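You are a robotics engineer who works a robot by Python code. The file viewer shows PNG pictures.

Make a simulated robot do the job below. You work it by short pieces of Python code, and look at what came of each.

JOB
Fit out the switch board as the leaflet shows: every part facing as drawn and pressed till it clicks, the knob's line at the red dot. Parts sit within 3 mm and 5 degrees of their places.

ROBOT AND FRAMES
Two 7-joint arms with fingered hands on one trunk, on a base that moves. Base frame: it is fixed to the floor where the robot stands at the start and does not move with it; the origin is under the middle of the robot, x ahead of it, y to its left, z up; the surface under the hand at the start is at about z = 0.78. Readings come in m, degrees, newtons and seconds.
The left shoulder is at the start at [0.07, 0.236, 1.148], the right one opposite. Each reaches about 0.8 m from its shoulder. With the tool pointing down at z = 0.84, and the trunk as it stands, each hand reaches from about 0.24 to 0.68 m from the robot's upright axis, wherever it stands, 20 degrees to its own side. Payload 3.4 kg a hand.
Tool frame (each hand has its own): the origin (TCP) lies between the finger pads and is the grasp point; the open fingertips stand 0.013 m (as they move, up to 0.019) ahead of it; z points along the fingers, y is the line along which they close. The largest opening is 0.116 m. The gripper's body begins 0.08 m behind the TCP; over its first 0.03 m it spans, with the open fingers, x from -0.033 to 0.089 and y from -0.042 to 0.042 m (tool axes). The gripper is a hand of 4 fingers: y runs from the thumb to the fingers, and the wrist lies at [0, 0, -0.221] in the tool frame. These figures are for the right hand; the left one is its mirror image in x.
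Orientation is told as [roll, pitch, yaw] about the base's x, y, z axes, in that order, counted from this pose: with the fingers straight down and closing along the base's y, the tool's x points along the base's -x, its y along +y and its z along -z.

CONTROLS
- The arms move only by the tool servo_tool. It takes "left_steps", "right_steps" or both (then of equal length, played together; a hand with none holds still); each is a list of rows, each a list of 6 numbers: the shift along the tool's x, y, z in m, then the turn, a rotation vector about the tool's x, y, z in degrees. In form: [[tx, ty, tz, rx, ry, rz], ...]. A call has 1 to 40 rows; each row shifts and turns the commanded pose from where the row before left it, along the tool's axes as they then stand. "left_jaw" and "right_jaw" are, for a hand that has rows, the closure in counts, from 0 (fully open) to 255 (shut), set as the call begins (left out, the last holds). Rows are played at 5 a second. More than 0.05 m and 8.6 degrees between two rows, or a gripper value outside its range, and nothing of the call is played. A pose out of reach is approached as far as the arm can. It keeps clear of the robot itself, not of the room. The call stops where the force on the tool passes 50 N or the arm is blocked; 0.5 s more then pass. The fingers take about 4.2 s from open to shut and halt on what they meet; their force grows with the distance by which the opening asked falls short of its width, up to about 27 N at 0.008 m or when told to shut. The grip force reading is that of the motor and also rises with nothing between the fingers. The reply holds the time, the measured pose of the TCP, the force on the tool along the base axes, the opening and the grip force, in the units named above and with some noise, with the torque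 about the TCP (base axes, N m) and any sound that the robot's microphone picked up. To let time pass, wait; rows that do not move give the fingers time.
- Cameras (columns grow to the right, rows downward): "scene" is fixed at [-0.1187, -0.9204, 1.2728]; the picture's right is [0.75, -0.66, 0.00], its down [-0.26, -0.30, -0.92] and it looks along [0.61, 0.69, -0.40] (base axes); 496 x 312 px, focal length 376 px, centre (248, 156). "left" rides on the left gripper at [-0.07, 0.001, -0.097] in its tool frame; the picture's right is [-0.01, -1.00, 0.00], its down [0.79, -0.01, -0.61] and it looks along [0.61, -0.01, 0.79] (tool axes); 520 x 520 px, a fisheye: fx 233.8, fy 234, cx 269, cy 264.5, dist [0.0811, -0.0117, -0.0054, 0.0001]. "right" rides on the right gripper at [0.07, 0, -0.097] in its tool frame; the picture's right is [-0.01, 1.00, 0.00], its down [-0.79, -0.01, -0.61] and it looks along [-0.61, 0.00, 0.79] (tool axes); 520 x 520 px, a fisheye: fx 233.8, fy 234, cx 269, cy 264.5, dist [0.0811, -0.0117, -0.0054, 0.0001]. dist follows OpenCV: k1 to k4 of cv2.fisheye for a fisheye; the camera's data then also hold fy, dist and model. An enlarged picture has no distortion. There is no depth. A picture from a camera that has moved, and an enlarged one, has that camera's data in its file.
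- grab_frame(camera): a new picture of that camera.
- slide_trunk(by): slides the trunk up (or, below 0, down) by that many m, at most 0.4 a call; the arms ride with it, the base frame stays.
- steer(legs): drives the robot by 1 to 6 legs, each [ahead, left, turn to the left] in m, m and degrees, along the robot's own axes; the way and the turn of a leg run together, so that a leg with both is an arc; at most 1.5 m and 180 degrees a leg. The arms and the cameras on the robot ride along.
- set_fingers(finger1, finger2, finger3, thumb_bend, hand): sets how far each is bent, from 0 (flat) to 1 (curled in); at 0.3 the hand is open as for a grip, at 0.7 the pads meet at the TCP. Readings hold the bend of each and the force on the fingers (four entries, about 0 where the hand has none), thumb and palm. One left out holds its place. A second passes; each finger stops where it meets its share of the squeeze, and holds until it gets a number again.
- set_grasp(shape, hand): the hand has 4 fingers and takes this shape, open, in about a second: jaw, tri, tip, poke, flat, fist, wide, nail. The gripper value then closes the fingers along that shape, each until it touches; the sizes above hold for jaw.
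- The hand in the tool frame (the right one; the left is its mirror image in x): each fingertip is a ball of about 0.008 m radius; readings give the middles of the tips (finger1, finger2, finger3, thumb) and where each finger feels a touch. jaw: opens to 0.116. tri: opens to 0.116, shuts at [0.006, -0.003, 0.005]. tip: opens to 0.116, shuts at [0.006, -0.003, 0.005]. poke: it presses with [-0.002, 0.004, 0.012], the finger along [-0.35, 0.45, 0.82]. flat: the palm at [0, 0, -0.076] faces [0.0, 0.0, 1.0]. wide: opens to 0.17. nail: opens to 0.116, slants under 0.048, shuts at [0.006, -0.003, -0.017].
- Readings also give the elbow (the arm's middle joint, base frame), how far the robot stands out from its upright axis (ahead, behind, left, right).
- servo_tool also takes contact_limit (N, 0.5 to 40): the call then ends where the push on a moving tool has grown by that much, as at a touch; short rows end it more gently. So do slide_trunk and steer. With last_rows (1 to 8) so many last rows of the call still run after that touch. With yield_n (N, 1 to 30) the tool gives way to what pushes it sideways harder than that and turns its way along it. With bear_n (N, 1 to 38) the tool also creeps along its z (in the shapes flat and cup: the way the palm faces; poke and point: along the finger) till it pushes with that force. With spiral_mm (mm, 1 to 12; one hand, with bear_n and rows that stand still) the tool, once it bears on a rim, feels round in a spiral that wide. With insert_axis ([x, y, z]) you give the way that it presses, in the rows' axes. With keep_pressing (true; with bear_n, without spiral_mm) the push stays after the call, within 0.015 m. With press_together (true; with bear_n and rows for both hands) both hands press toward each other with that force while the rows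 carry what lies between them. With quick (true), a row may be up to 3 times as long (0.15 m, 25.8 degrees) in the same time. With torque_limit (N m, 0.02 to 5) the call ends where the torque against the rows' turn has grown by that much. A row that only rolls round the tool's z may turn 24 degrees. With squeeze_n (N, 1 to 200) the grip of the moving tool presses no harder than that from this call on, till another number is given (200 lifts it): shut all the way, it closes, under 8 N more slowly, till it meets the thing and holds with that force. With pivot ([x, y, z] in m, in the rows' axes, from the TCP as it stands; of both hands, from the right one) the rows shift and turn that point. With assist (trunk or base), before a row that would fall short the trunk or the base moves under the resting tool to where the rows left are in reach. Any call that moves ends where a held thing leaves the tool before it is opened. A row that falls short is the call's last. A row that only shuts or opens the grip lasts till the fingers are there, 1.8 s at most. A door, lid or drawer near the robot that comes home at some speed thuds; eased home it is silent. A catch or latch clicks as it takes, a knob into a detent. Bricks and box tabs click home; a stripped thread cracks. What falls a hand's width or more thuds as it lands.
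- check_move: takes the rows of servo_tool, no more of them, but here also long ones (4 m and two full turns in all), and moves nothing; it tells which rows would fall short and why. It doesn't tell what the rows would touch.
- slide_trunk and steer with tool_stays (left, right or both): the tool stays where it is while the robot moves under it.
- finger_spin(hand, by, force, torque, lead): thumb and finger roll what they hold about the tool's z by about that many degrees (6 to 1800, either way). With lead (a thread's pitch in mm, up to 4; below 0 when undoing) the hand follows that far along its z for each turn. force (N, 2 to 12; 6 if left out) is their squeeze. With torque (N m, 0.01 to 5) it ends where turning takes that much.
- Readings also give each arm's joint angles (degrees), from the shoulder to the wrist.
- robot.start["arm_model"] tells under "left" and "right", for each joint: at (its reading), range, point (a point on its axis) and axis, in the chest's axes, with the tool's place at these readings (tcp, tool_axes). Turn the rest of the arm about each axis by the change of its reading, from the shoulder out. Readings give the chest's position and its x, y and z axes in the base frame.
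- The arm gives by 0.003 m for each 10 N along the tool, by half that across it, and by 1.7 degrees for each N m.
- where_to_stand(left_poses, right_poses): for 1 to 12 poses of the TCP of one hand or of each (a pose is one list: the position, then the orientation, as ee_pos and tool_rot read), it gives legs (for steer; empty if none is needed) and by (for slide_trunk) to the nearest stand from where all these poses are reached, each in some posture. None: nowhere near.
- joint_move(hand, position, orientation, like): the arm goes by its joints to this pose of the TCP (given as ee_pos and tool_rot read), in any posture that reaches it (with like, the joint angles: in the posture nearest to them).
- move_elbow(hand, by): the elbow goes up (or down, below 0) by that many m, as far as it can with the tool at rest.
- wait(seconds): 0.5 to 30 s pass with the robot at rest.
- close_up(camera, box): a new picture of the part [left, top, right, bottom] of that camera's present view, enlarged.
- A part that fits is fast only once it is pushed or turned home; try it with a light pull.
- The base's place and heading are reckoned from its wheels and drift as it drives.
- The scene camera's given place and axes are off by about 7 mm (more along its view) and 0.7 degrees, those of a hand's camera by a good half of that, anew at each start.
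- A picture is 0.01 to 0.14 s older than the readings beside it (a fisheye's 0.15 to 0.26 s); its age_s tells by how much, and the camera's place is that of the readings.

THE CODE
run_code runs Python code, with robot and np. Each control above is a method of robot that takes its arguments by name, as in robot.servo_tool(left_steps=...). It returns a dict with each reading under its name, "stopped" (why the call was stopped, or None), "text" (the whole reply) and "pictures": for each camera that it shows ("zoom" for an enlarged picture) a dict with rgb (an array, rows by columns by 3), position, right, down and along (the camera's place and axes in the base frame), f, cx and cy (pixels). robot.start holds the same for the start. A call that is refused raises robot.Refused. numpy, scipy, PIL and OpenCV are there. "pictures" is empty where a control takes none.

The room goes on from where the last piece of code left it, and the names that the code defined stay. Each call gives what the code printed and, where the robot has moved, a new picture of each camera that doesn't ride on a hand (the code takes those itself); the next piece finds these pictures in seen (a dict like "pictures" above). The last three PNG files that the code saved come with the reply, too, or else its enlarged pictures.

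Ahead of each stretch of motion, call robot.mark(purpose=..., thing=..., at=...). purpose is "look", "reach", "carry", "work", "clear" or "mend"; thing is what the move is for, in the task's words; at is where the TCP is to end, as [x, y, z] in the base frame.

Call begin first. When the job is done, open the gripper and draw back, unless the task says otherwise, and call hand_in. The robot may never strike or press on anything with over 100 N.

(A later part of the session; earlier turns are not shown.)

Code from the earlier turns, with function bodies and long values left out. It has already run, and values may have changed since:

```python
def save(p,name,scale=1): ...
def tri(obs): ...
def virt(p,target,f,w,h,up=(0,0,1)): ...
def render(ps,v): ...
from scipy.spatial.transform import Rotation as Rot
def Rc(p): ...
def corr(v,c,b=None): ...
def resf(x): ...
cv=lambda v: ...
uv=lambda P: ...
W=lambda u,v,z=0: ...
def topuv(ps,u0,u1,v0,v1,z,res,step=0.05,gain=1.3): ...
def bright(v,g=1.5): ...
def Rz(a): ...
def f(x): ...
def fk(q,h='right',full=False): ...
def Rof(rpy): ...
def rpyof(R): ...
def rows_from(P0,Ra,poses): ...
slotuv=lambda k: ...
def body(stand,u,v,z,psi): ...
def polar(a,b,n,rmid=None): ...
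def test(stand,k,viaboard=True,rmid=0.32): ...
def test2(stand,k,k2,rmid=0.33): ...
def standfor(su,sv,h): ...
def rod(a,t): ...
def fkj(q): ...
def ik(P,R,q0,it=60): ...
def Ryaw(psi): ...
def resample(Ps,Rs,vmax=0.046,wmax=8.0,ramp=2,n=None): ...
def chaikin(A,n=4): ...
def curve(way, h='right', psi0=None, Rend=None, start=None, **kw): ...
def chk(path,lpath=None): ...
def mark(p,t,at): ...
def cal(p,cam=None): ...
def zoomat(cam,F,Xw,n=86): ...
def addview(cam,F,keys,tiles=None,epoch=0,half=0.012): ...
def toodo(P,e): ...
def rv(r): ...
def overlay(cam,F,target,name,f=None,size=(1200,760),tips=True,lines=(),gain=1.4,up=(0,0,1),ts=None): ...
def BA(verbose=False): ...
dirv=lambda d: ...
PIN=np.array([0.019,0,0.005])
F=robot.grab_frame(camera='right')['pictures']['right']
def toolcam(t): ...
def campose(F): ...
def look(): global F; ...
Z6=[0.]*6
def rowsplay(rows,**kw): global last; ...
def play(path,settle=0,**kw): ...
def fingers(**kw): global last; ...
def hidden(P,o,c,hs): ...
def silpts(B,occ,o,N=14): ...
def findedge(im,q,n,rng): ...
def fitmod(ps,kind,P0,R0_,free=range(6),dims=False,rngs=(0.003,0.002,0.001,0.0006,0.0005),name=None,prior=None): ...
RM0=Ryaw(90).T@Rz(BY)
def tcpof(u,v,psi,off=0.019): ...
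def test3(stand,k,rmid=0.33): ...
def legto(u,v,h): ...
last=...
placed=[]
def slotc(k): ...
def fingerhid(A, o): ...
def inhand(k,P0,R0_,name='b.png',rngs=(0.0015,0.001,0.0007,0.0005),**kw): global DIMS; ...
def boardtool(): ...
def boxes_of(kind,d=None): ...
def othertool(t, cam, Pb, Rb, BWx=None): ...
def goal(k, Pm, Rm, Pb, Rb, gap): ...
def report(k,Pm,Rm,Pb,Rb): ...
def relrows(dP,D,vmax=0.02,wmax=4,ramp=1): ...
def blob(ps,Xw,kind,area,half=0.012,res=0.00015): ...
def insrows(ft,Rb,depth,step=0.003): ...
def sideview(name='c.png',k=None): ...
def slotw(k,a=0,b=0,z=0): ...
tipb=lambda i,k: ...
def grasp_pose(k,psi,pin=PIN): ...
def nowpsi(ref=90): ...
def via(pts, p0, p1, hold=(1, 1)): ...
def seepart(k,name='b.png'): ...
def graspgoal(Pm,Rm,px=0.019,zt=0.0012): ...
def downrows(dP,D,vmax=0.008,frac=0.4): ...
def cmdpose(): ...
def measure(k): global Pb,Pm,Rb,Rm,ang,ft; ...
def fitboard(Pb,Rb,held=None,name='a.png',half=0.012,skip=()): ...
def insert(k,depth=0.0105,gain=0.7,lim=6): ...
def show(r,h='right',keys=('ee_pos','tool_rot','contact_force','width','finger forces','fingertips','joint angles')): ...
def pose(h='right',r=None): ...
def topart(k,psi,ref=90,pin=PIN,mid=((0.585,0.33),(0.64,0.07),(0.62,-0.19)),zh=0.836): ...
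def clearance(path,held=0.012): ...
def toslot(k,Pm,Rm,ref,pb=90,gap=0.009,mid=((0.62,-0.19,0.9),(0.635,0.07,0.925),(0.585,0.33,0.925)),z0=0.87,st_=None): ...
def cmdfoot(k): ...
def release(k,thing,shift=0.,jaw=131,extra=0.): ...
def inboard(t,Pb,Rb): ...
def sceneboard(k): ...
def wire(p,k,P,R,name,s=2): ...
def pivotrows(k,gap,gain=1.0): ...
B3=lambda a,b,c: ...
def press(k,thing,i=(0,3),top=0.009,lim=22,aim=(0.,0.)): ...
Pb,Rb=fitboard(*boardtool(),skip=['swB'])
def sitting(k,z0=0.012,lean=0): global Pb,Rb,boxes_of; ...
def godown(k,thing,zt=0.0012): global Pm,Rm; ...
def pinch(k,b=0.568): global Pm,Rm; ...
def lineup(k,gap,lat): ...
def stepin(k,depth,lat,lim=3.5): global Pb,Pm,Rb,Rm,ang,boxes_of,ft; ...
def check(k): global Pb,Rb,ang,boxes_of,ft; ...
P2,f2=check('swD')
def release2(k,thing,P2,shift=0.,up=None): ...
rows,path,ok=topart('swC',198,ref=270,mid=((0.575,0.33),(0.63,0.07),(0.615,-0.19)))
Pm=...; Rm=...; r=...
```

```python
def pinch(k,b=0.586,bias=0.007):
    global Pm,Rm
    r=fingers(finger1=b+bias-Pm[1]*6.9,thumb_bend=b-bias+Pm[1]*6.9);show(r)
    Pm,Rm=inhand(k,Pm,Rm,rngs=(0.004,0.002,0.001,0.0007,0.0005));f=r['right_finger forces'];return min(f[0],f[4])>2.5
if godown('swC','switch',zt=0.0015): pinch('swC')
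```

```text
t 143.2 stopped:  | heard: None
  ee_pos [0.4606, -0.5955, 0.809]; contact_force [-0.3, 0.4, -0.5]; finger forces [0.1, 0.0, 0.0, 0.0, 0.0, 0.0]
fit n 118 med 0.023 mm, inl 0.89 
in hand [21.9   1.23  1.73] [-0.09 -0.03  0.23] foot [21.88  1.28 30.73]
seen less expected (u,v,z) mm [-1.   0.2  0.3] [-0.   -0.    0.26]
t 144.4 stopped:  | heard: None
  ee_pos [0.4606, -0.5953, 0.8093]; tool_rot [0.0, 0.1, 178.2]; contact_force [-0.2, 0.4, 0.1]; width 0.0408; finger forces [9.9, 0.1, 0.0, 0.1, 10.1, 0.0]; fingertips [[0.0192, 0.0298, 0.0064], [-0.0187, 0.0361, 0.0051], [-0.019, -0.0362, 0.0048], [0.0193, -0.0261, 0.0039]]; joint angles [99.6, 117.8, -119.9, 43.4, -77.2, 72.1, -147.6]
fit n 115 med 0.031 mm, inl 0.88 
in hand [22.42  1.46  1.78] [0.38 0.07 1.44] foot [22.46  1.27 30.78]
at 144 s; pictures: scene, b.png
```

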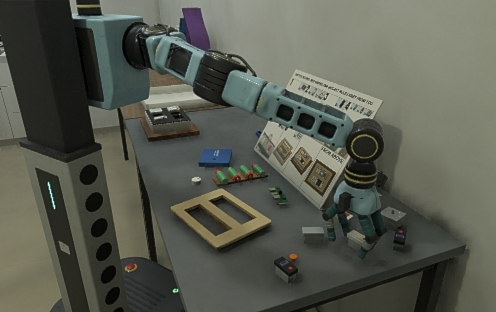

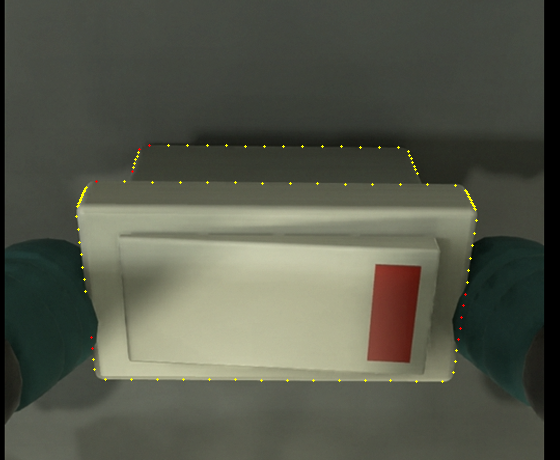

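```python
rows,path,ok=toslot('swC',Pm,Rm,198,pb=270,gap=0.012,mid=((0.615,-0.19,0.9),(0.63,0.07,0.925),(0.575,0.33,0.925)),z0=0.875)
print(np.array([np.r_[uv(P+R@Pm)-uv(slotw('swC'))] for P,R in path[-5:]]))
if ok:
    mark('carry','switch',path[-1][0]-[0,0,0.025]);r=rowsplay(rows+[Z6]*3);show(r);measure('swC');sideview(k='swC');cf=cmdfoot('swC')
```

```text
27 (0.042, 0.134) every row is in reach
[[ 0.0613 -0.0565  0.0844]
 [ 0.0283 -0.026   0.0807]
 [ 0.0045 -0.0041  0.0717]
 [ 0.     -0.      0.052 ]
 [-0.     -0.      0.041 ]]
t 151.4 stopped:  | heard: None
  ee_pos [0.5433, 0.3359, 0.8794]; tool_rot [0.4, -0.2, -108.4]; contact_force [-1.5, -0.6, 0.5]; width 0.0408; finger forces [9.7, 0.0, 0.0, 0.1, 9.7, 0.0]; fingertips [[0.0189, 0.0316, 0.0055], [-0.0187, 0.0361, 0.0051], [-0.019, -0.0362, 0.0048], [0.0181, -0.0247, 0.005]]; joint angles [80.0, 0.7, -89.8, 95.0, -100.2, 91.2, -51.6]
fit n 116 med 0.029 mm, inl 0.88 
in hand [21.99  3.15  1.5 ] [ 2.77 -0.36  0.27] foot [21.82  1.75 30.47]
board screws [('s1', 0.05), ('s3', 0.01), ('s4', 0.07)] edges 143 / 212 shift [0.85 1.23 1.65] [-0.05  0.01 -0.09]
foot from slot (u,v,z) mm [-0.17 -2.85 13.22] lean/turn [-0.45  2.51  1.06]
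reading less camera pose (u,v,z) [ 0.5  1.  -0.7] seen less camera pose [-1.2 -0.9  1.6]
commanded foot [ 0.33 -0.33 11.91]
at 151 s; pictures: scene, b.png, a.png, c.png
```

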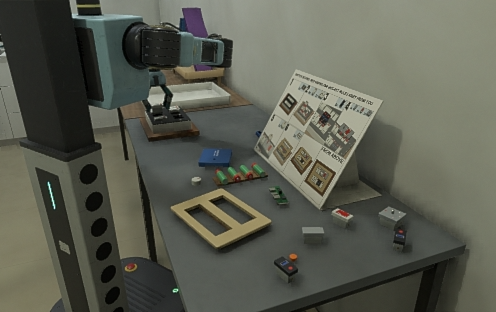

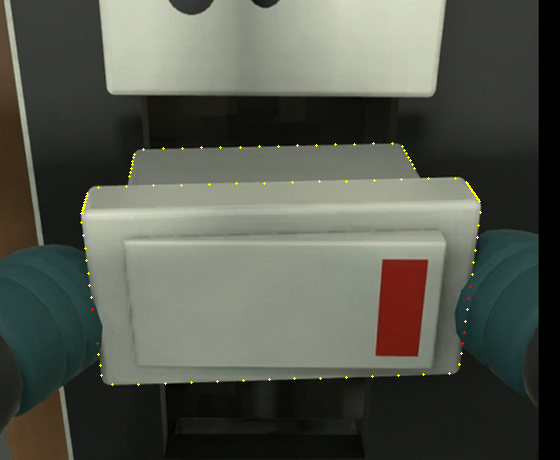

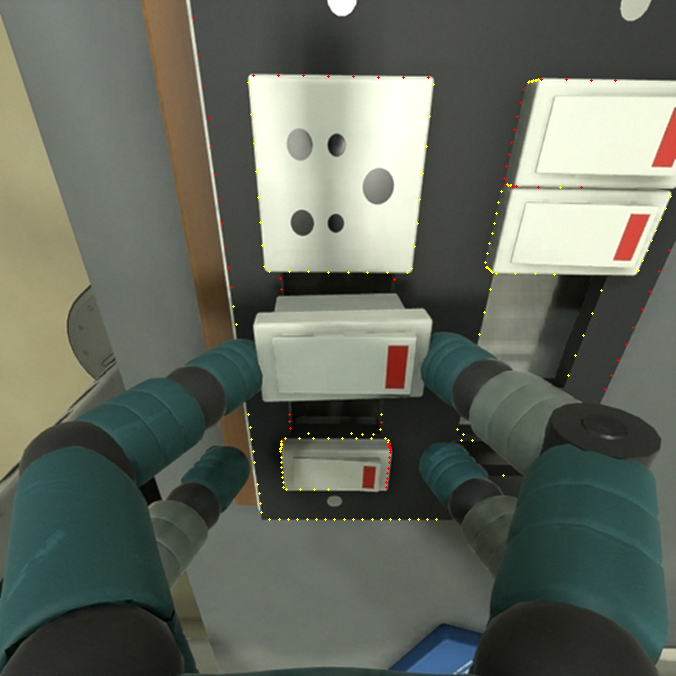

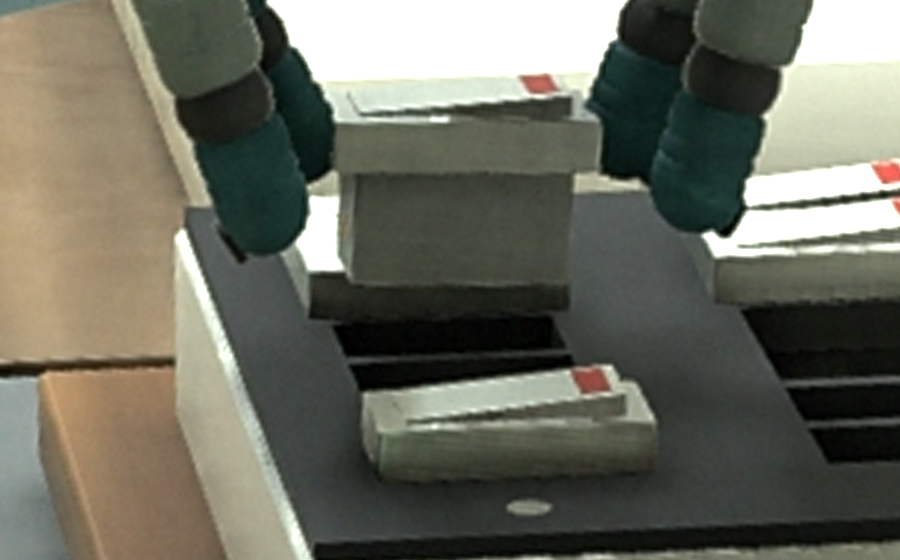

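```python
cf=lineup('swC',0.003,(0.3,1.4))
```

```text
t 152.9 None [-0.13, 0.16, -0.17]
fit n 117 med 0.035 mm, inl 0.73 
in hand [21.84  3.1   1.97] [2.52 1.32 0.29] foot [22.51  1.83 30.93]
board screws [('s1', 0.11), ('s3', 0.02), ('s4', 0.09)] edges 140 / 215 shift [1.1  0.52 0.18] [ 0.   -0.04 -0.  ]
foot from slot (u,v,z) mm [-0.49  0.44  0.93] lean/turn [ 1.66 -0.33  0.28]
reading less camera pose (u,v,z) [0.7 0.4 0.2] seen less camera pose [-0.5 -1.1  0.2]
commanded foot [0.91 1.73 1.27]
at 153 s; pictures: scene, b.png, a.png
```

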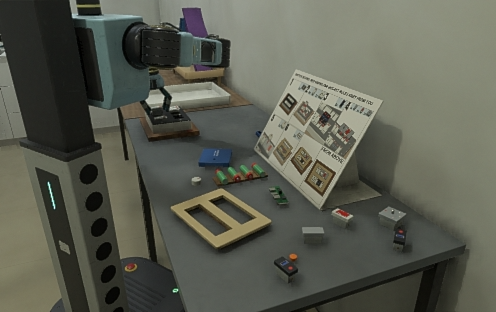

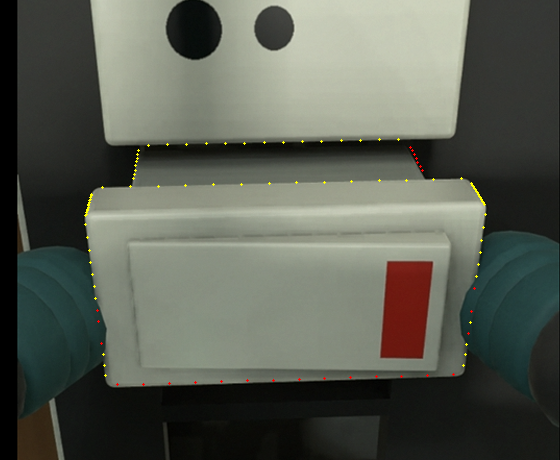

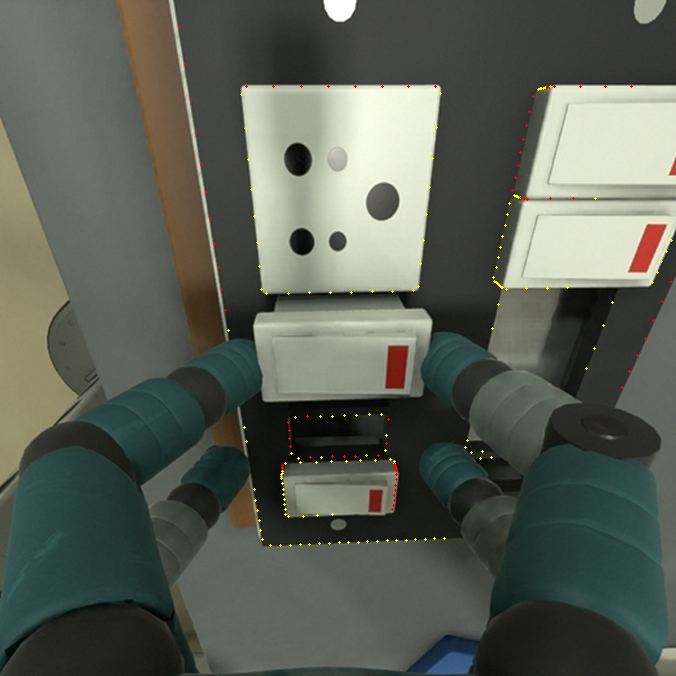

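```python
Pm=np.array([21.99,3.15,1.5])/1e3;Rm=rv(np.radians([2.77,-0.36,0.27]))@Rz(180)@RM0;ft,ang=report('swC',Pm,Rm,Pb,Rb)
def pushin(k,depth,lat,lim=10):
    d=ft[2]*1e3+depth;n=max(1,int(np.ceil((d-0.5)/2.2)))
    r=rowsplay([B3(lat[0],lat[1],-0.5)]+[B3(0,0,-(d-0.5)/n)]*n+[Z6]*2,contact_limit=lim);show(r,keys=('ee_pos','finger forces','fingertips'));print('force uvz',uv(np.array(r['right_contact_force'])));return check(k)
P2,f2=pushin('swC',13,(0.35,-0.1))
```

```text
foot from slot (u,v,z) mm [-0.58 -0.26  1.39] lean/turn [-0.02 -0.09  0.26]
t 155.1 stopped:  | heard: None
  ee_pos [0.5428, 0.3395, 0.8572]; finger forces [9.6, 0.0, 0.0, 0.1, 11.4, 0.0]; fingertips [[0.0189, 0.0316, 0.0055], [-0.0187, 0.0361, 0.0051], [-0.019, -0.0362, 0.0048], [0.0181, -0.0247, 0.005]]
force uvz [-1.513  -0.2257  4.1   ]
board screws [('s1', 0.16), ('s3', 0.03), ('s4', 0.07)] edges 137 / 209 shift [0.96 0.4  0.28] [ 0.05 -0.04  0.03]
as gripped: foot from slot (u,v,z) mm [  0.42   0.14 -10.58] lean/turn [ 0.14 -0.05  0.27]
fit n 89 med 0.020 mm, inl 0.92 
in hand [21.99  3.27  0.94] [ 3.1  -0.84  0.46] foot [21.57  1.7  29.9 ]
by flange: foot from slot (u,v,z) mm [  0.34  -0.11 -10.01] lean/turn [-0.33  0.27  0.07]
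at 155 s; pictures: scene, a.png, b.png, c.png
```

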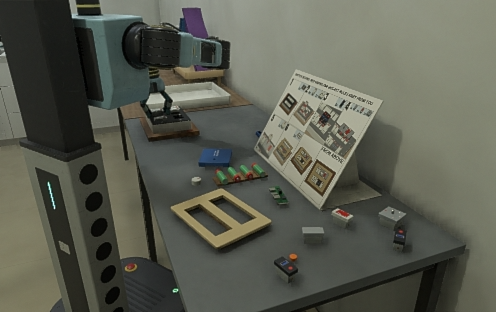

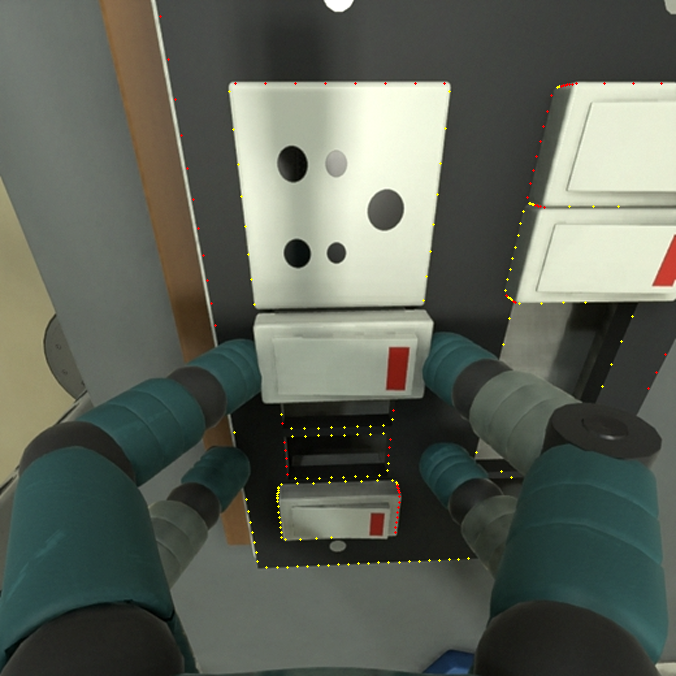

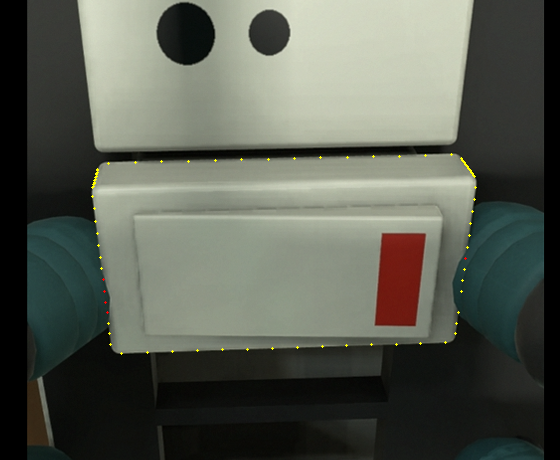

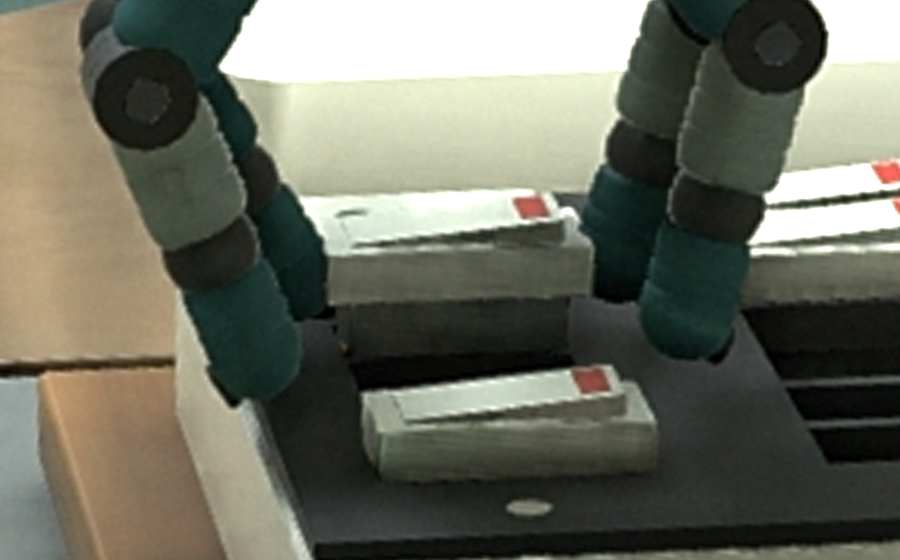

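```python
r=rowsplay([B3(-0.4,-0.1,-0.6),B3(0,0,-1.6),Z6,Z6],contact_limit=8);show(r,keys=('ee_pos','contact_force','finger forces'));P2,f2=check('swC')
if f2[2]<-0.0115:
    release2('swC','switch',P2,shift=0.008)
    mark('work','switch',pose()[0]-[0,0,0.010])
    r=fingers(thumb_bend=0.69);show(r)
    sitting('swC',0.0145,0);print(tipb(3,'swC'));sideview(k='swC')
```

```text
t 156.1 stopped:  | heard: None
  ee_pos [0.5421, 0.3378, 0.8555]; contact_force [-3.0, 0.1, 4.7]; finger forces [9.3, 0.1, 0.1, 0.0, 11.7, 0.1]
board screws [('s1', 0.22), ('s3', 0.02), ('s4', 0.07)] edges 142 / 208 shift [0.67 0.76 0.06] [ 0.03 -0.03 -0.06]
as gripped: foot from slot (u,v,z) mm [  0.47  -0.32 -12.81] lean/turn [ 0.22 -0.14  0.29]
fit n 89 med 0.024 mm, inl 0.92 
in hand [21.92  3.22  0.85] [3.13 0.14 0.55] foot [22.    1.64 29.81]
by flange: foot from slot (u,v,z) mm [  0.33  -0.14 -12.17] lean/turn [0.73 0.22 0.03]
t 157.5 stopped:  | heard: None
  contact_force [0.1, 0.6, -0.5]; finger forces [0.1, 0.1, 0.2, 0.0, 0.0, 0.1]; fingertips [[0.0189, 0.0373, 0.0062], [-0.0187, 0.0361, 0.0051], [-0.019, -0.0362, 0.0048], [0.0183, -0.0284, 0.0043]]
t 158.8 stopped:  | heard: None
  ee_pos [0.5477, 0.3373, 0.8726]; contact_force [-0.4, 0.0, -0.1]
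t 159.7 stopped:  | heard: None
  ee_pos [0.5481, 0.3371, 0.873]; tool_rot [0.0, -0.2, -110.0]; contact_force [0.0, 0.2, -0.5]; width 0.0335; finger forces [0.0, 0.0, 0.1, 0.0, 0.0, 0.0]; fingertips [[0.0187, 0.0382, 0.0053], [-0.0187, 0.0361, 0.0051], [-0.019, -0.0362, 0.0048], [0.0184, -0.0106, 0.0048]]; joint angles [79.5, 0.9, -90.4, 93.8, -100.6, 90.1, -51.2]
board screws [('s1', 0.1), ('s3', 0.02), ('s4', 0.09)] edges 155 / 223 shift [0.97 0.3  0.42] [-0.04 -0.02  0.03]
fit n 156 med 0.051 mm, inl 0.79 
swC top less seat mm [ 0.33 -0.47  7.91] lean [ 1.19 -0.42  0.15]
[-7.2 -3.8 30.6]
at 160 s; pictures: scene, a.png, b.png, c.png
```

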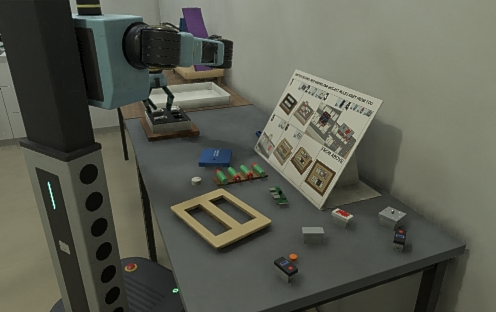

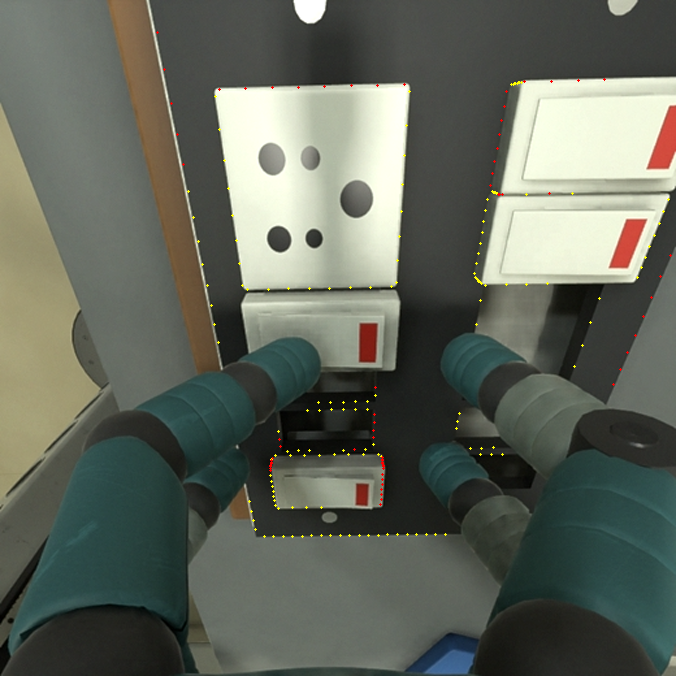

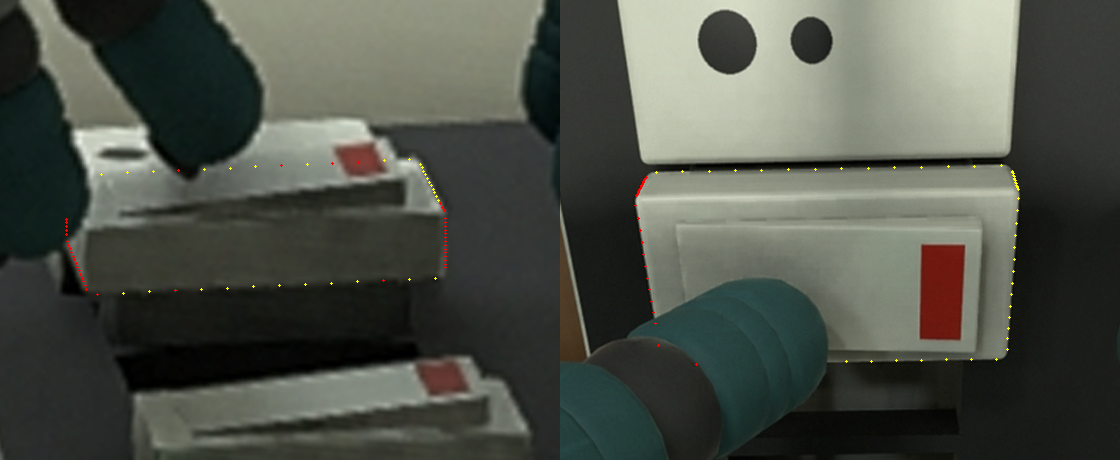

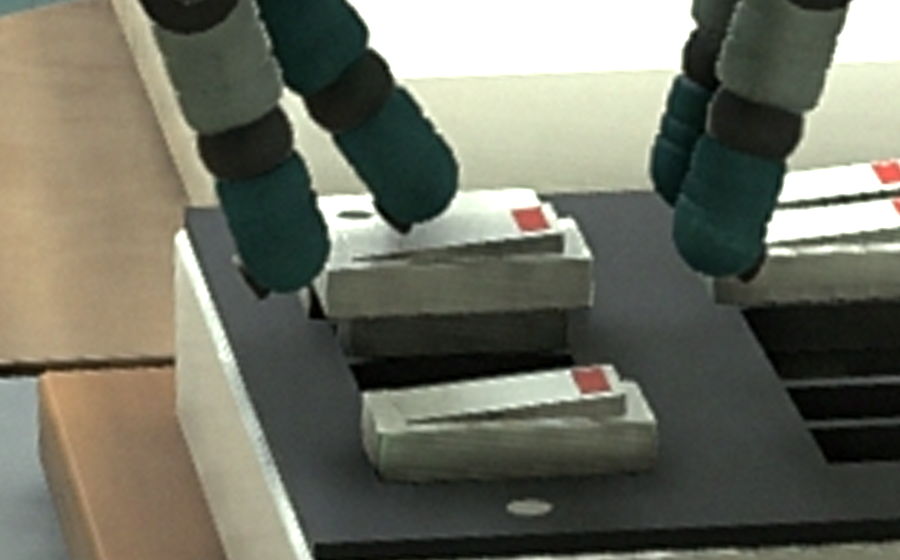

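```python
def press(k,thing,i=(0,3),top=0.009,lim=22,aim=(0.,0.),dz=0.):
    t=np.mean([tipb(j,k) for j in i],0)/1e3;d=t[2]-0.0105-top;P,R=pose();mark('work',thing,P-[0,0,d])
    n=max(1,int(np.ceil((d-dz)/0.0035)));lat=np.array([aim[0]-t[0],aim[1]-t[1],-dz])
    rows=[list(Rb@lat)+[0,0,0]]+[list(-Rb[:,2]*(d-dz)/n)+[0,0,0]]*n+[list(-Rb[:,2]*0.002)+[0,0,0]]*6
    r=rowsplay(rows,contact_limit=lim);show(r,keys=('ee_pos','contact_force','finger forces'));sideview(k=k);return r
r=press('swC','switch',i=(3,),top=0.0105,lim=20,aim=(-0.0025,-0.0008))
```

```text
t 162.2 stopped: stopped in row 10 (right hand): the force on the tool changed by as much as | heard: snap
  ee_pos [0.5551, 0.3371, 0.8644]; contact_force [1.1, -0.4, 3.1]; finger forces [0.1, 0.0, 0.0, 0.1, 2.9, 0.1]
at 162 s; pictures: scene, c.png
```

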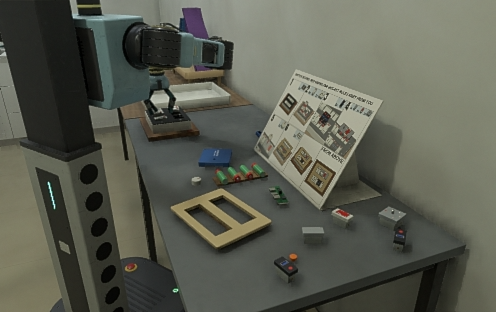

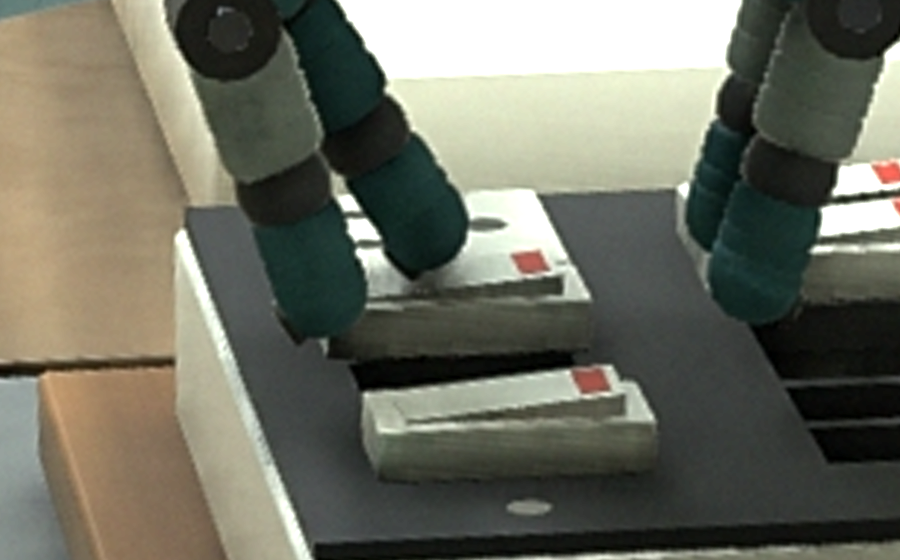

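```python
placed.append('swC');OFF=W(0.003,0.0024,-0.0005)
def roundtrip(k,psi,pb,ref,mid,midb,st_=None,z0=0.87,pin=PIN):
    st_=st_ or cmdpose();gp=grasp_pose(k,psi,pin);g=uv(gp[0]);c=uv(st_[0]);p0=nowpsi(ref)
    a=curve(via([(c[0],c[1],0.905)]+list(mid)+[(g[0],g[1],z0),(g[0],g[1],0.836)],p0,psi),psi0=p0,ramp=3,start=st_)
    h=uv(slotw(k,0,0,0.042)-Ryaw(pb)@np.array([pin[0],0,0.001]))
    b=curve(via([(g[0],g[1],z0)]+list(midb)+[(h[0],h[1],0.925),tuple(h)],psi,pb),psi0=psi,ramp=3,start=gp)
    path=a[1::2]+[gp]+b[1::2]+[(b[-1][0]-[0,0,0.028],b[-1][1])]
    t=robot.check_move(right_steps=rows_from(*st_,path))['text'].split('\n')[0];print(k,psi,len(a[1::2])+1,clearance(a+[gp]+b),t[:170]);return rows_from(*st_,a),t.startswith('every')
MID=[(0.575,0.33,0.92),(0.63,0.07,0.92),(0.62,-0.22,0.895),(0.54,-0.39,0.87)]
st_=cmdpose()
ra,oka=roundtrip('usb1',194.4,270,270,MID,MID[::-1],st_)
rb,okb=roundtrip('usb1',14.4,90,270,MID,MID[::-1],st_)
```

```text
usb1 194.4 15 (0.04, 0.158) every row is in reach
usb1 14.4 19 (0.04, 0.154) every row is in reach
at 162 s; pictures: scene
```

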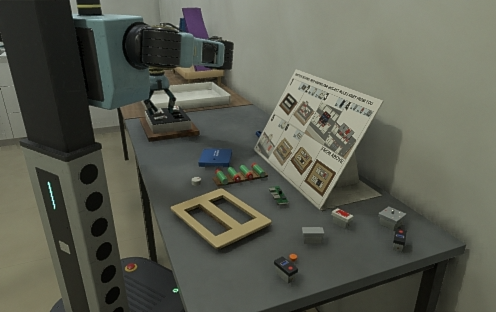

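```python
mark('reach','USB module',grasp_pose('usb1',194.4)[0]);r=rowsplay(ra+[Z6]*3,right_jaw=131);show(r)
Pm,Rm=seepart('usb1','c.png');save(F,'a.png',1.3)
Pc,Rcm=cmdpose();P,R=pose();print('reading less command, tool axes',R.T@(P-Pc)*1e3)
```

```text
t 169.4 stopped:  | heard: None
  ee_pos [0.2852, -0.551, 0.8358]; tool_rot [0.0, 0.1, 174.9]; contact_force [0.4, -0.6, 0.6]; width 0.0568; finger forces [0.1, 0.0, 0.1, 0.0, 0.0, 0.0]; fingertips [[0.0185, 0.0368, 0.0055], [-0.0187, 0.0361, 0.0051], [-0.019, -0.0362, 0.0048], [0.0186, -0.0357, 0.0054]]; joint angles [76.8, 145.8, -117.0, 69.4, -65.2, 63.0, -154.1]
fit n 116 med 0.048 mm, inl 0.94 
in hand [21.72  0.97 28.77] [-0.09 -0.15  0.34] foot [21.65  1.01 57.77]
seen less expected (u,v,z) mm [ 1.1  0.5 -0. ] [-0.    0.    0.28]
reading less command, tool axes [-1.7791 -0.5548  0.0868]
at 169 s; pictures: scene, c.png, a.png
```

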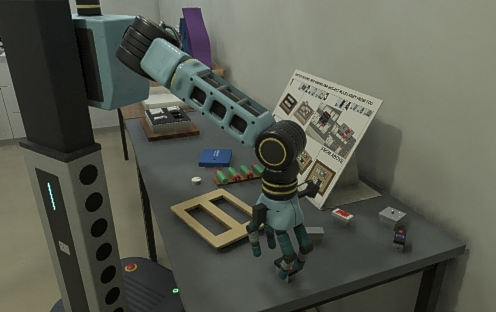

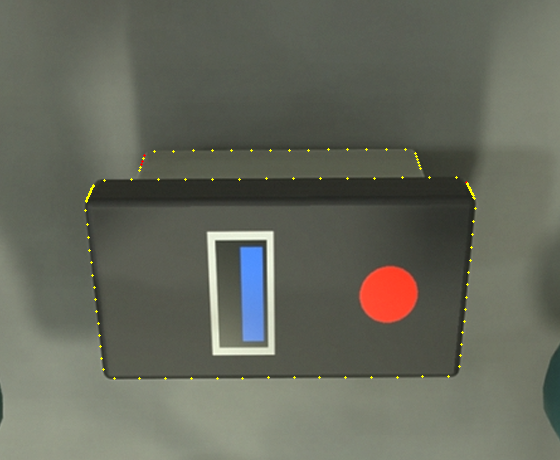

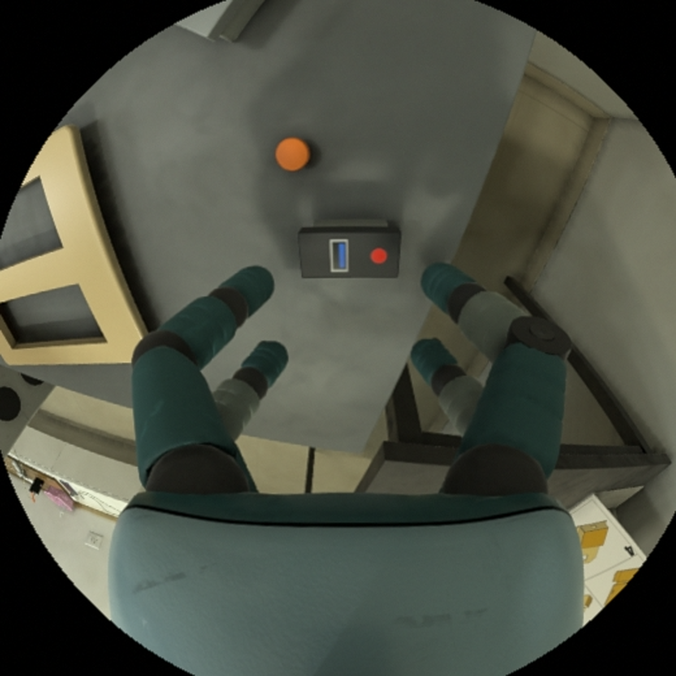

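```python
def godown(k,thing,zt=0.0015,px=0.019):
    global Pm,Rm
    dP,D=graspgoal(Pm,Rm,px=px,zt=zt);P,R=pose();mark('reach',thing,P+R@dP);dP=dP+R.T@(P-cmdpose()[0])*[0.9,0.9,0.5]
    r=rowsplay(downrows(dP,D,0.010)+[Z6]*3);show(r,keys=('ee_pos','contact_force','finger forces'))
    Pm,Rm=seepart(k);return abs(Pm[0]-px)<0.003 and abs(Pm[1])<0.0025 and -0.002<Pm[2]<0.0028
def carry(k,thing,ref,pb,mid,gap=0.013,z0=0.87):
    global cf
    rows,path,ok=toslot(k,Pm,Rm,ref,pb=pb,gap=gap,mid=mid,z0=z0)
    if ok:
        mark('carry',thing,path[-1][0]-[0,0,gap+0.012]);r=rowsplay(rows+[Z6]*3);show(r);measure(k);sideview(k=k);cf=cmdfoot(k)
if godown('usb1','USB module') and pinch('usb1',bias=0.014): carry('usb1','USB module',194,270,MID[::-1],gap=0.015)
```

```text
t 170.9 stopped:  | heard: None
  ee_pos [0.2846, -0.5516, 0.8091]; contact_force [-0.2, 0.8, -0.5]; finger forces [0.0, 0.0, 0.0, 0.0, 0.1, 0.1]
fit n 120 med 0.044 mm, inl 0.98 
in hand [20.67 -0.83  1.39] [ 0.27  0.03 -0.19] foot [20.68 -0.97 30.39]
seen less expected (u,v,z) mm [-0.   0.9  0.5] [-0.    0.    0.28]
t 172.1 stopped:  | heard: None
  ee_pos [0.2846, -0.5515, 0.8095]; tool_rot [0.3, -0.1, 174.2]; contact_force [-0.3, 0.0, 0.9]; width 0.0412; finger forces [7.6, 0.0, 0.1, 0.1, 7.8, 0.0]; fingertips [[0.019, 0.0279, 0.0063], [-0.0187, 0.0361, 0.0051], [-0.019, -0.0362, 0.0048], [0.0189, -0.0283, 0.0033]]; joint angles [80.3, 143.8, -120.9, 67.0, -66.1, 60.4, -153.7]
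fit n 120 med 0.027 mm, inl 0.87 
in hand [20.65 -1.28  1.25] [ 0.93  0.25 -0.24] foot [20.78 -1.75 30.25]
28 (0.04, 0.158) every row is in reach
t 179.1 stopped:  | heard: None
  ee_pos [0.5375, 0.3168, 0.8815]; tool_rot [0.8, -0.4, -110.1]; contact_force [-0.6, 0.7, 0.4]; width 0.0412; finger forces [7.6, 0.0, 0.1, 0.0, 7.6, 0.1]; fingertips [[0.0196, 0.0291, 0.006], [-0.0187, 0.0361, 0.0051], [-0.019, -0.0362, 0.0048], [0.0191, -0.0271, 0.0041]]; joint angles [77.9, 3.8, -88.1, 100.4, -102.1, 93.9, -48.1]
fit n 119 med 0.026 mm, inl 0.84 
in hand [20.84  1.68  0.88] [ 3.73 -0.04 -0.12] foot [20.82 -0.21 29.82]
board screws [('s1', 0.04), ('s3', 0.05)] edges 132 / 185 shift [ 0.79 -0.06  0.14] [-0.15 -0.01  0.01]
foot from slot (u,v,z) mm [ 1.25 -0.51 14.41] lean/turn [-0.26  3.09 -0.27]
reading less camera pose (u,v,z) [ 0.3  0.3 -0.6] seen less camera pose [ 0.1 -0.8  0.1]
commanded foot [ 1.71 -0.05 15.59]
at 179 s; pictures: scene, b.png, a.png, c.png
```

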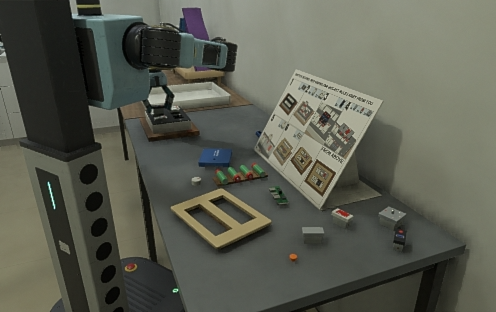

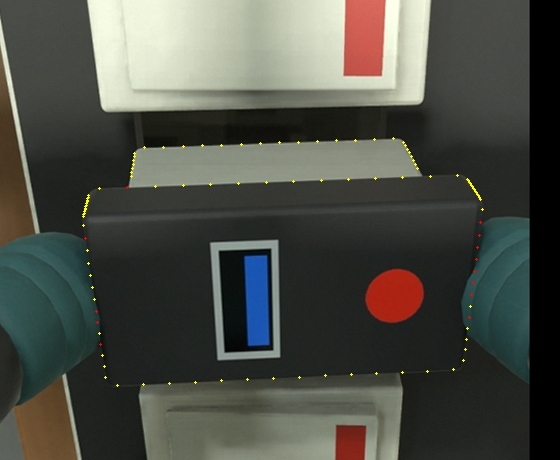

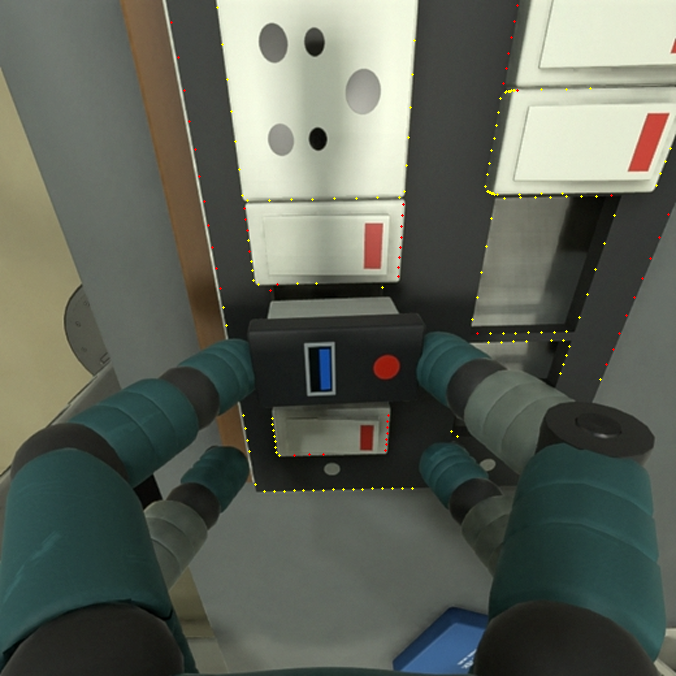

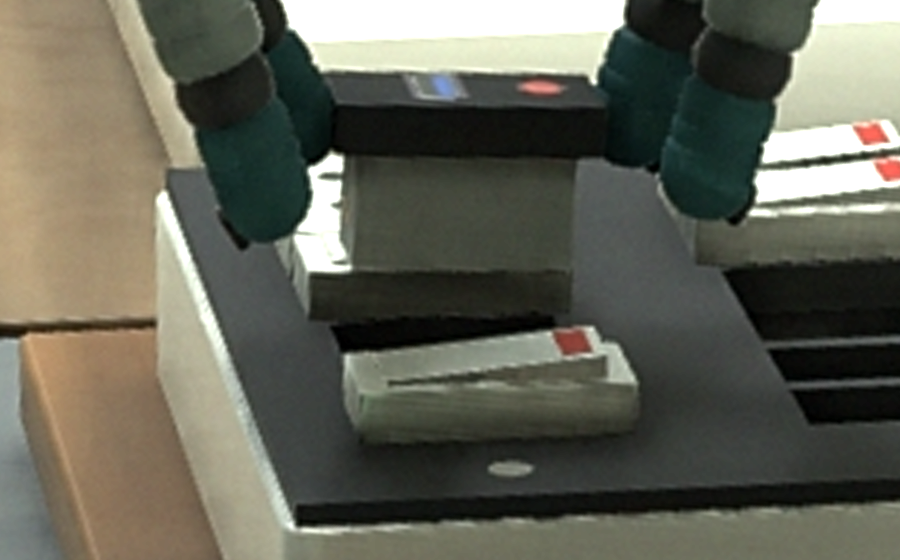

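```python
def lineup(k,gap,lat=None):
    if lat is None: lat=0.65*(np.array([0.6,0.7])-cf[:2]*1e3)+0.35*(-ft[:2]*1e3)
    dP,D=goal(k,Pm,Rm,Pb,Rb,gap);dP=dP+Rb@np.array([ft[0]+lat[0]/1e3,ft[1]+lat[1]/1e3,0.6*(ft[2]-cf[2])])
    r=rowsplay(downrows(dP,D,0.005,0.6)+[Z6]*3);print('t',r['time_s'],r['stopped'],r.get('right_mean force'));check(k);return cmdfoot(k)
cf=lineup('usb1',0.003)
def autolat(): return 0.4*(np.array([0.55,0.7])-cf[:2]*1e3)+0.5*(-ft[:2]*1e3)
print(autolat())
if np.abs(ft[:2]).max()<0.0011: P2,f2=pushin('usb1',14,autolat())
```

```text
t 180.6 None [0.12, -0.22, -0.33]
board screws [('s1', 0.02), ('s3', 0.18)] edges 119 / 191 shift [1.71 0.15 0.47] [-0.09 -0.06  0.03]
as gripped: foot from slot (u,v,z) mm [ 0.22 -0.23  3.51] lean/turn [ 0.01 -0.25  0.22]
fit n 90 med 0.034 mm, inl 0.81 
in hand [20.94  1.72  0.65] [ 4.12 -0.87  0.2 ] foot [20.51 -0.36 29.58]
by flange: foot from slot (u,v,z) mm [ 0.05 -0.54  3.74] lean/turn [-0.8   0.14 -0.13]
commanded foot [0.64 0.56 3.53]
[-0.1468  0.169 ]
t 183.0 stopped:  | heard: None
  ee_pos [0.5355, 0.3175, 0.8572]; finger forces [8.0, 0.0, 0.0, 0.0, 7.9, 0.1]; fingertips [[0.0186, 0.0297, 0.0059], [-0.0187, 0.0361, 0.0051], [-0.019, -0.0362, 0.0048], [0.0184, -0.0262, 0.0036]]
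force uvz [-0.2296  0.3425  4.8   ]
board screws [('s1', 0.09)] edges 136 / 198 shift [1.11 0.97 0.17] [-0.02  0.05 -0.07]
as gripped: foot from slot (u,v,z) mm [ -0.09  -0.95 -10.76] lean/turn [ 0.2  -0.31  0.19]
fit n 90 med 0.026 mm, inl 0.90 
in hand [20.72  2.34 -0.1 ] [4.57 0.98 0.21] foot [21.22  0.04 28.81]
by flange: foot from slot (u,v,z) mm [ 0.09 -0.56 -9.74] lean/turn [ 1.23  0.53 -0.1 ]
at 183 s; pictures: scene, a.png, b.png, c.png
```

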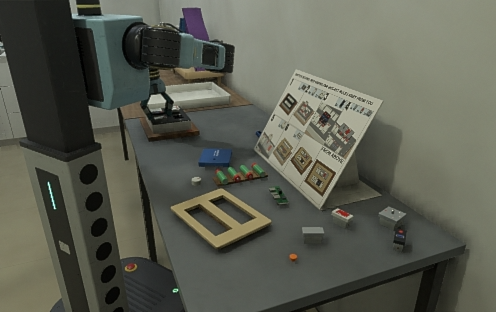

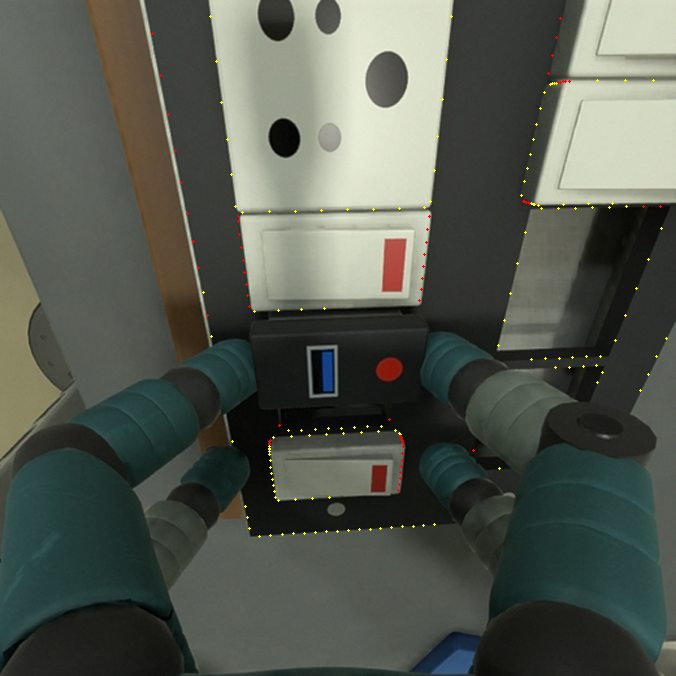

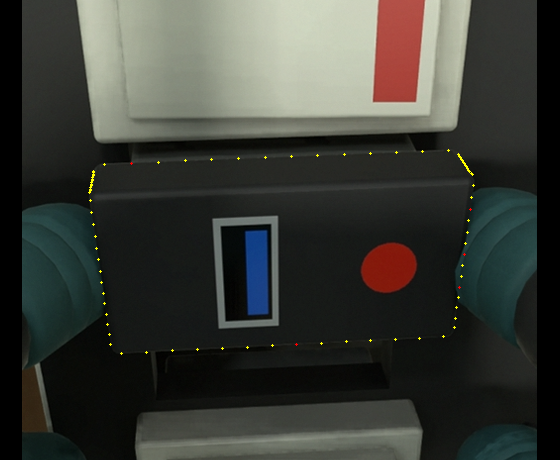

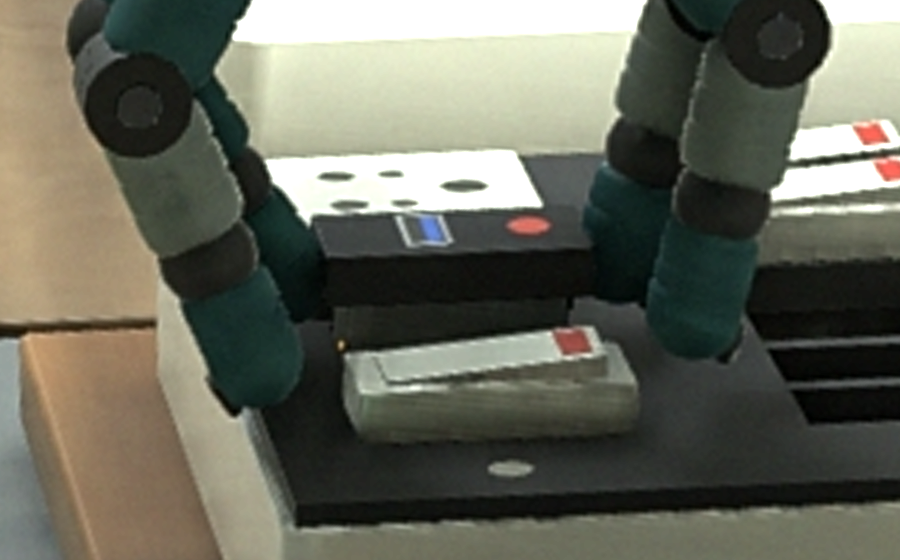

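```python
r=rowsplay([B3(0,0.5,-0.5),B3(0,0,-1.3),Z6],contact_limit=7);show(r,keys=('ee_pos','contact_force','finger forces'));P2,f2=check('usb1')
def release3(k,thing,P2,b=0.68):
    P,R=pose();up=0.0215-P2[2]+(0.0 if k!='dim' else 0.001);mark('clear',thing,P+[0,0,up]);tp=last['right_fingertips'];c=(tp[0][1]+tp[3][1])/2
    r=fingers(finger1=0.515-6.9*c,thumb_bend=0.515+6.9*c);show(r,keys=('contact_force','finger forces','fingertips'))
    D=R.T@Ryaw(90*round(nowpsi(180)/90));dP=P2+Rb[:,2]*0.0215-D@np.array([0.019,0,0]);w=Rot.from_matrix(D).as_rotvec();h=dP@Rb[:,2];lat=dP-h*Rb[:,2]
    r=rowsplay(rows_from(np.zeros(3),np.eye(3),[(Rb[:,2]*h*.3,np.eye(3)),(Rb[:,2]*h*.75+lat*.3,rv(w/2)),(dP,D)]));show(r,keys=('ee_pos','contact_force'))
    mark('work',thing,pose()[0]-[0,0,0.012]);r=fingers(finger1=b+0.005,thumb_bend=b-0.005);show(r)
    out=sitting(k,0.029+f2[2],0);print(tipb(0,k),tipb(3,k));sideview(k=k);return out
Pq,Rq=release3('usb1','USB module',P2)
```

```text
t 183.8 stopped:  | heard: None
  ee_pos [0.5349, 0.3191, 0.8545]; contact_force [-1.4, 0.1, 4.2]; finger forces [7.5, 0.0, 0.1, 0.1, 8.6, 0.0]
board screws [('s1', 0.2), ('s3', 0.16)] edges 131 / 192 shift [1.98 0.15 0.94] [-0.06 -0.04 -0.06]
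as gripped: foot from slot (u,v,z) mm [  0.01  -0.04 -12.47] lean/turn [ 0.24 -0.26  0.22]
fit n 90 med 0.031 mm, inl 0.90 
in hand [20.89  2.32  0.03] [ 4.8  -0.39  0.08] foot [20.7  -0.1  28.93]
by flange: foot from slot (u,v,z) mm [  0.06  -0.16 -11.57] lean/turn [-0.11  0.81  0.01]
t 185.2 stopped:  | heard: None
  contact_force [-3.3, 1.3, 5.1]; finger forces [0.0, 0.0, 0.1, 0.1, 6.7, 0.0]; fingertips [[0.0186, 0.0356, 0.0056], [-0.0187, 0.0361, 0.0051], [-0.019, -0.0362, 0.0048], [0.0186, -0.0325, 0.0053]]
t 186.5 stopped:  | heard: None
  ee_pos [0.5393, 0.319, 0.8754]; contact_force [0.4, -0.5, 0.4]
t 187.5 stopped:  | heard: None
  ee_pos [0.5393, 0.319, 0.8753]; tool_rot [0.1, -0.2, -109.8]; contact_force [-0.4, 0.5, 0.9]; width 0.009; finger forces [0.0, 0.1, 0.0, 0.0, 0.1, 0.1]; fingertips [[0.0187, 0.012, 0.0048], [-0.0187, 0.0361, 0.0051], [-0.019, -0.0362, 0.0048], [0.0185, -0.0111, 0.0053]]; joint angles [77.4, 4.0, -88.7, 99.5, -102.4, 92.5, -49.2]
board screws [('s1', 0.06), ('s3', 0.21)] edges 132 / 184 shift [1.14 0.63 0.32] [-0.12 -0.01 -0.01]
fit n 154 med 0.067 mm, inl 0.67 
usb1 top less seat mm [0.86 0.57 7.98] lean [-0.02  1.97 -0.67]
[13.3 -0.3 32.8] [-9.8 -0.5 32.3]
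at 188 s; pictures: scene, a.png, b.png, c.png
```

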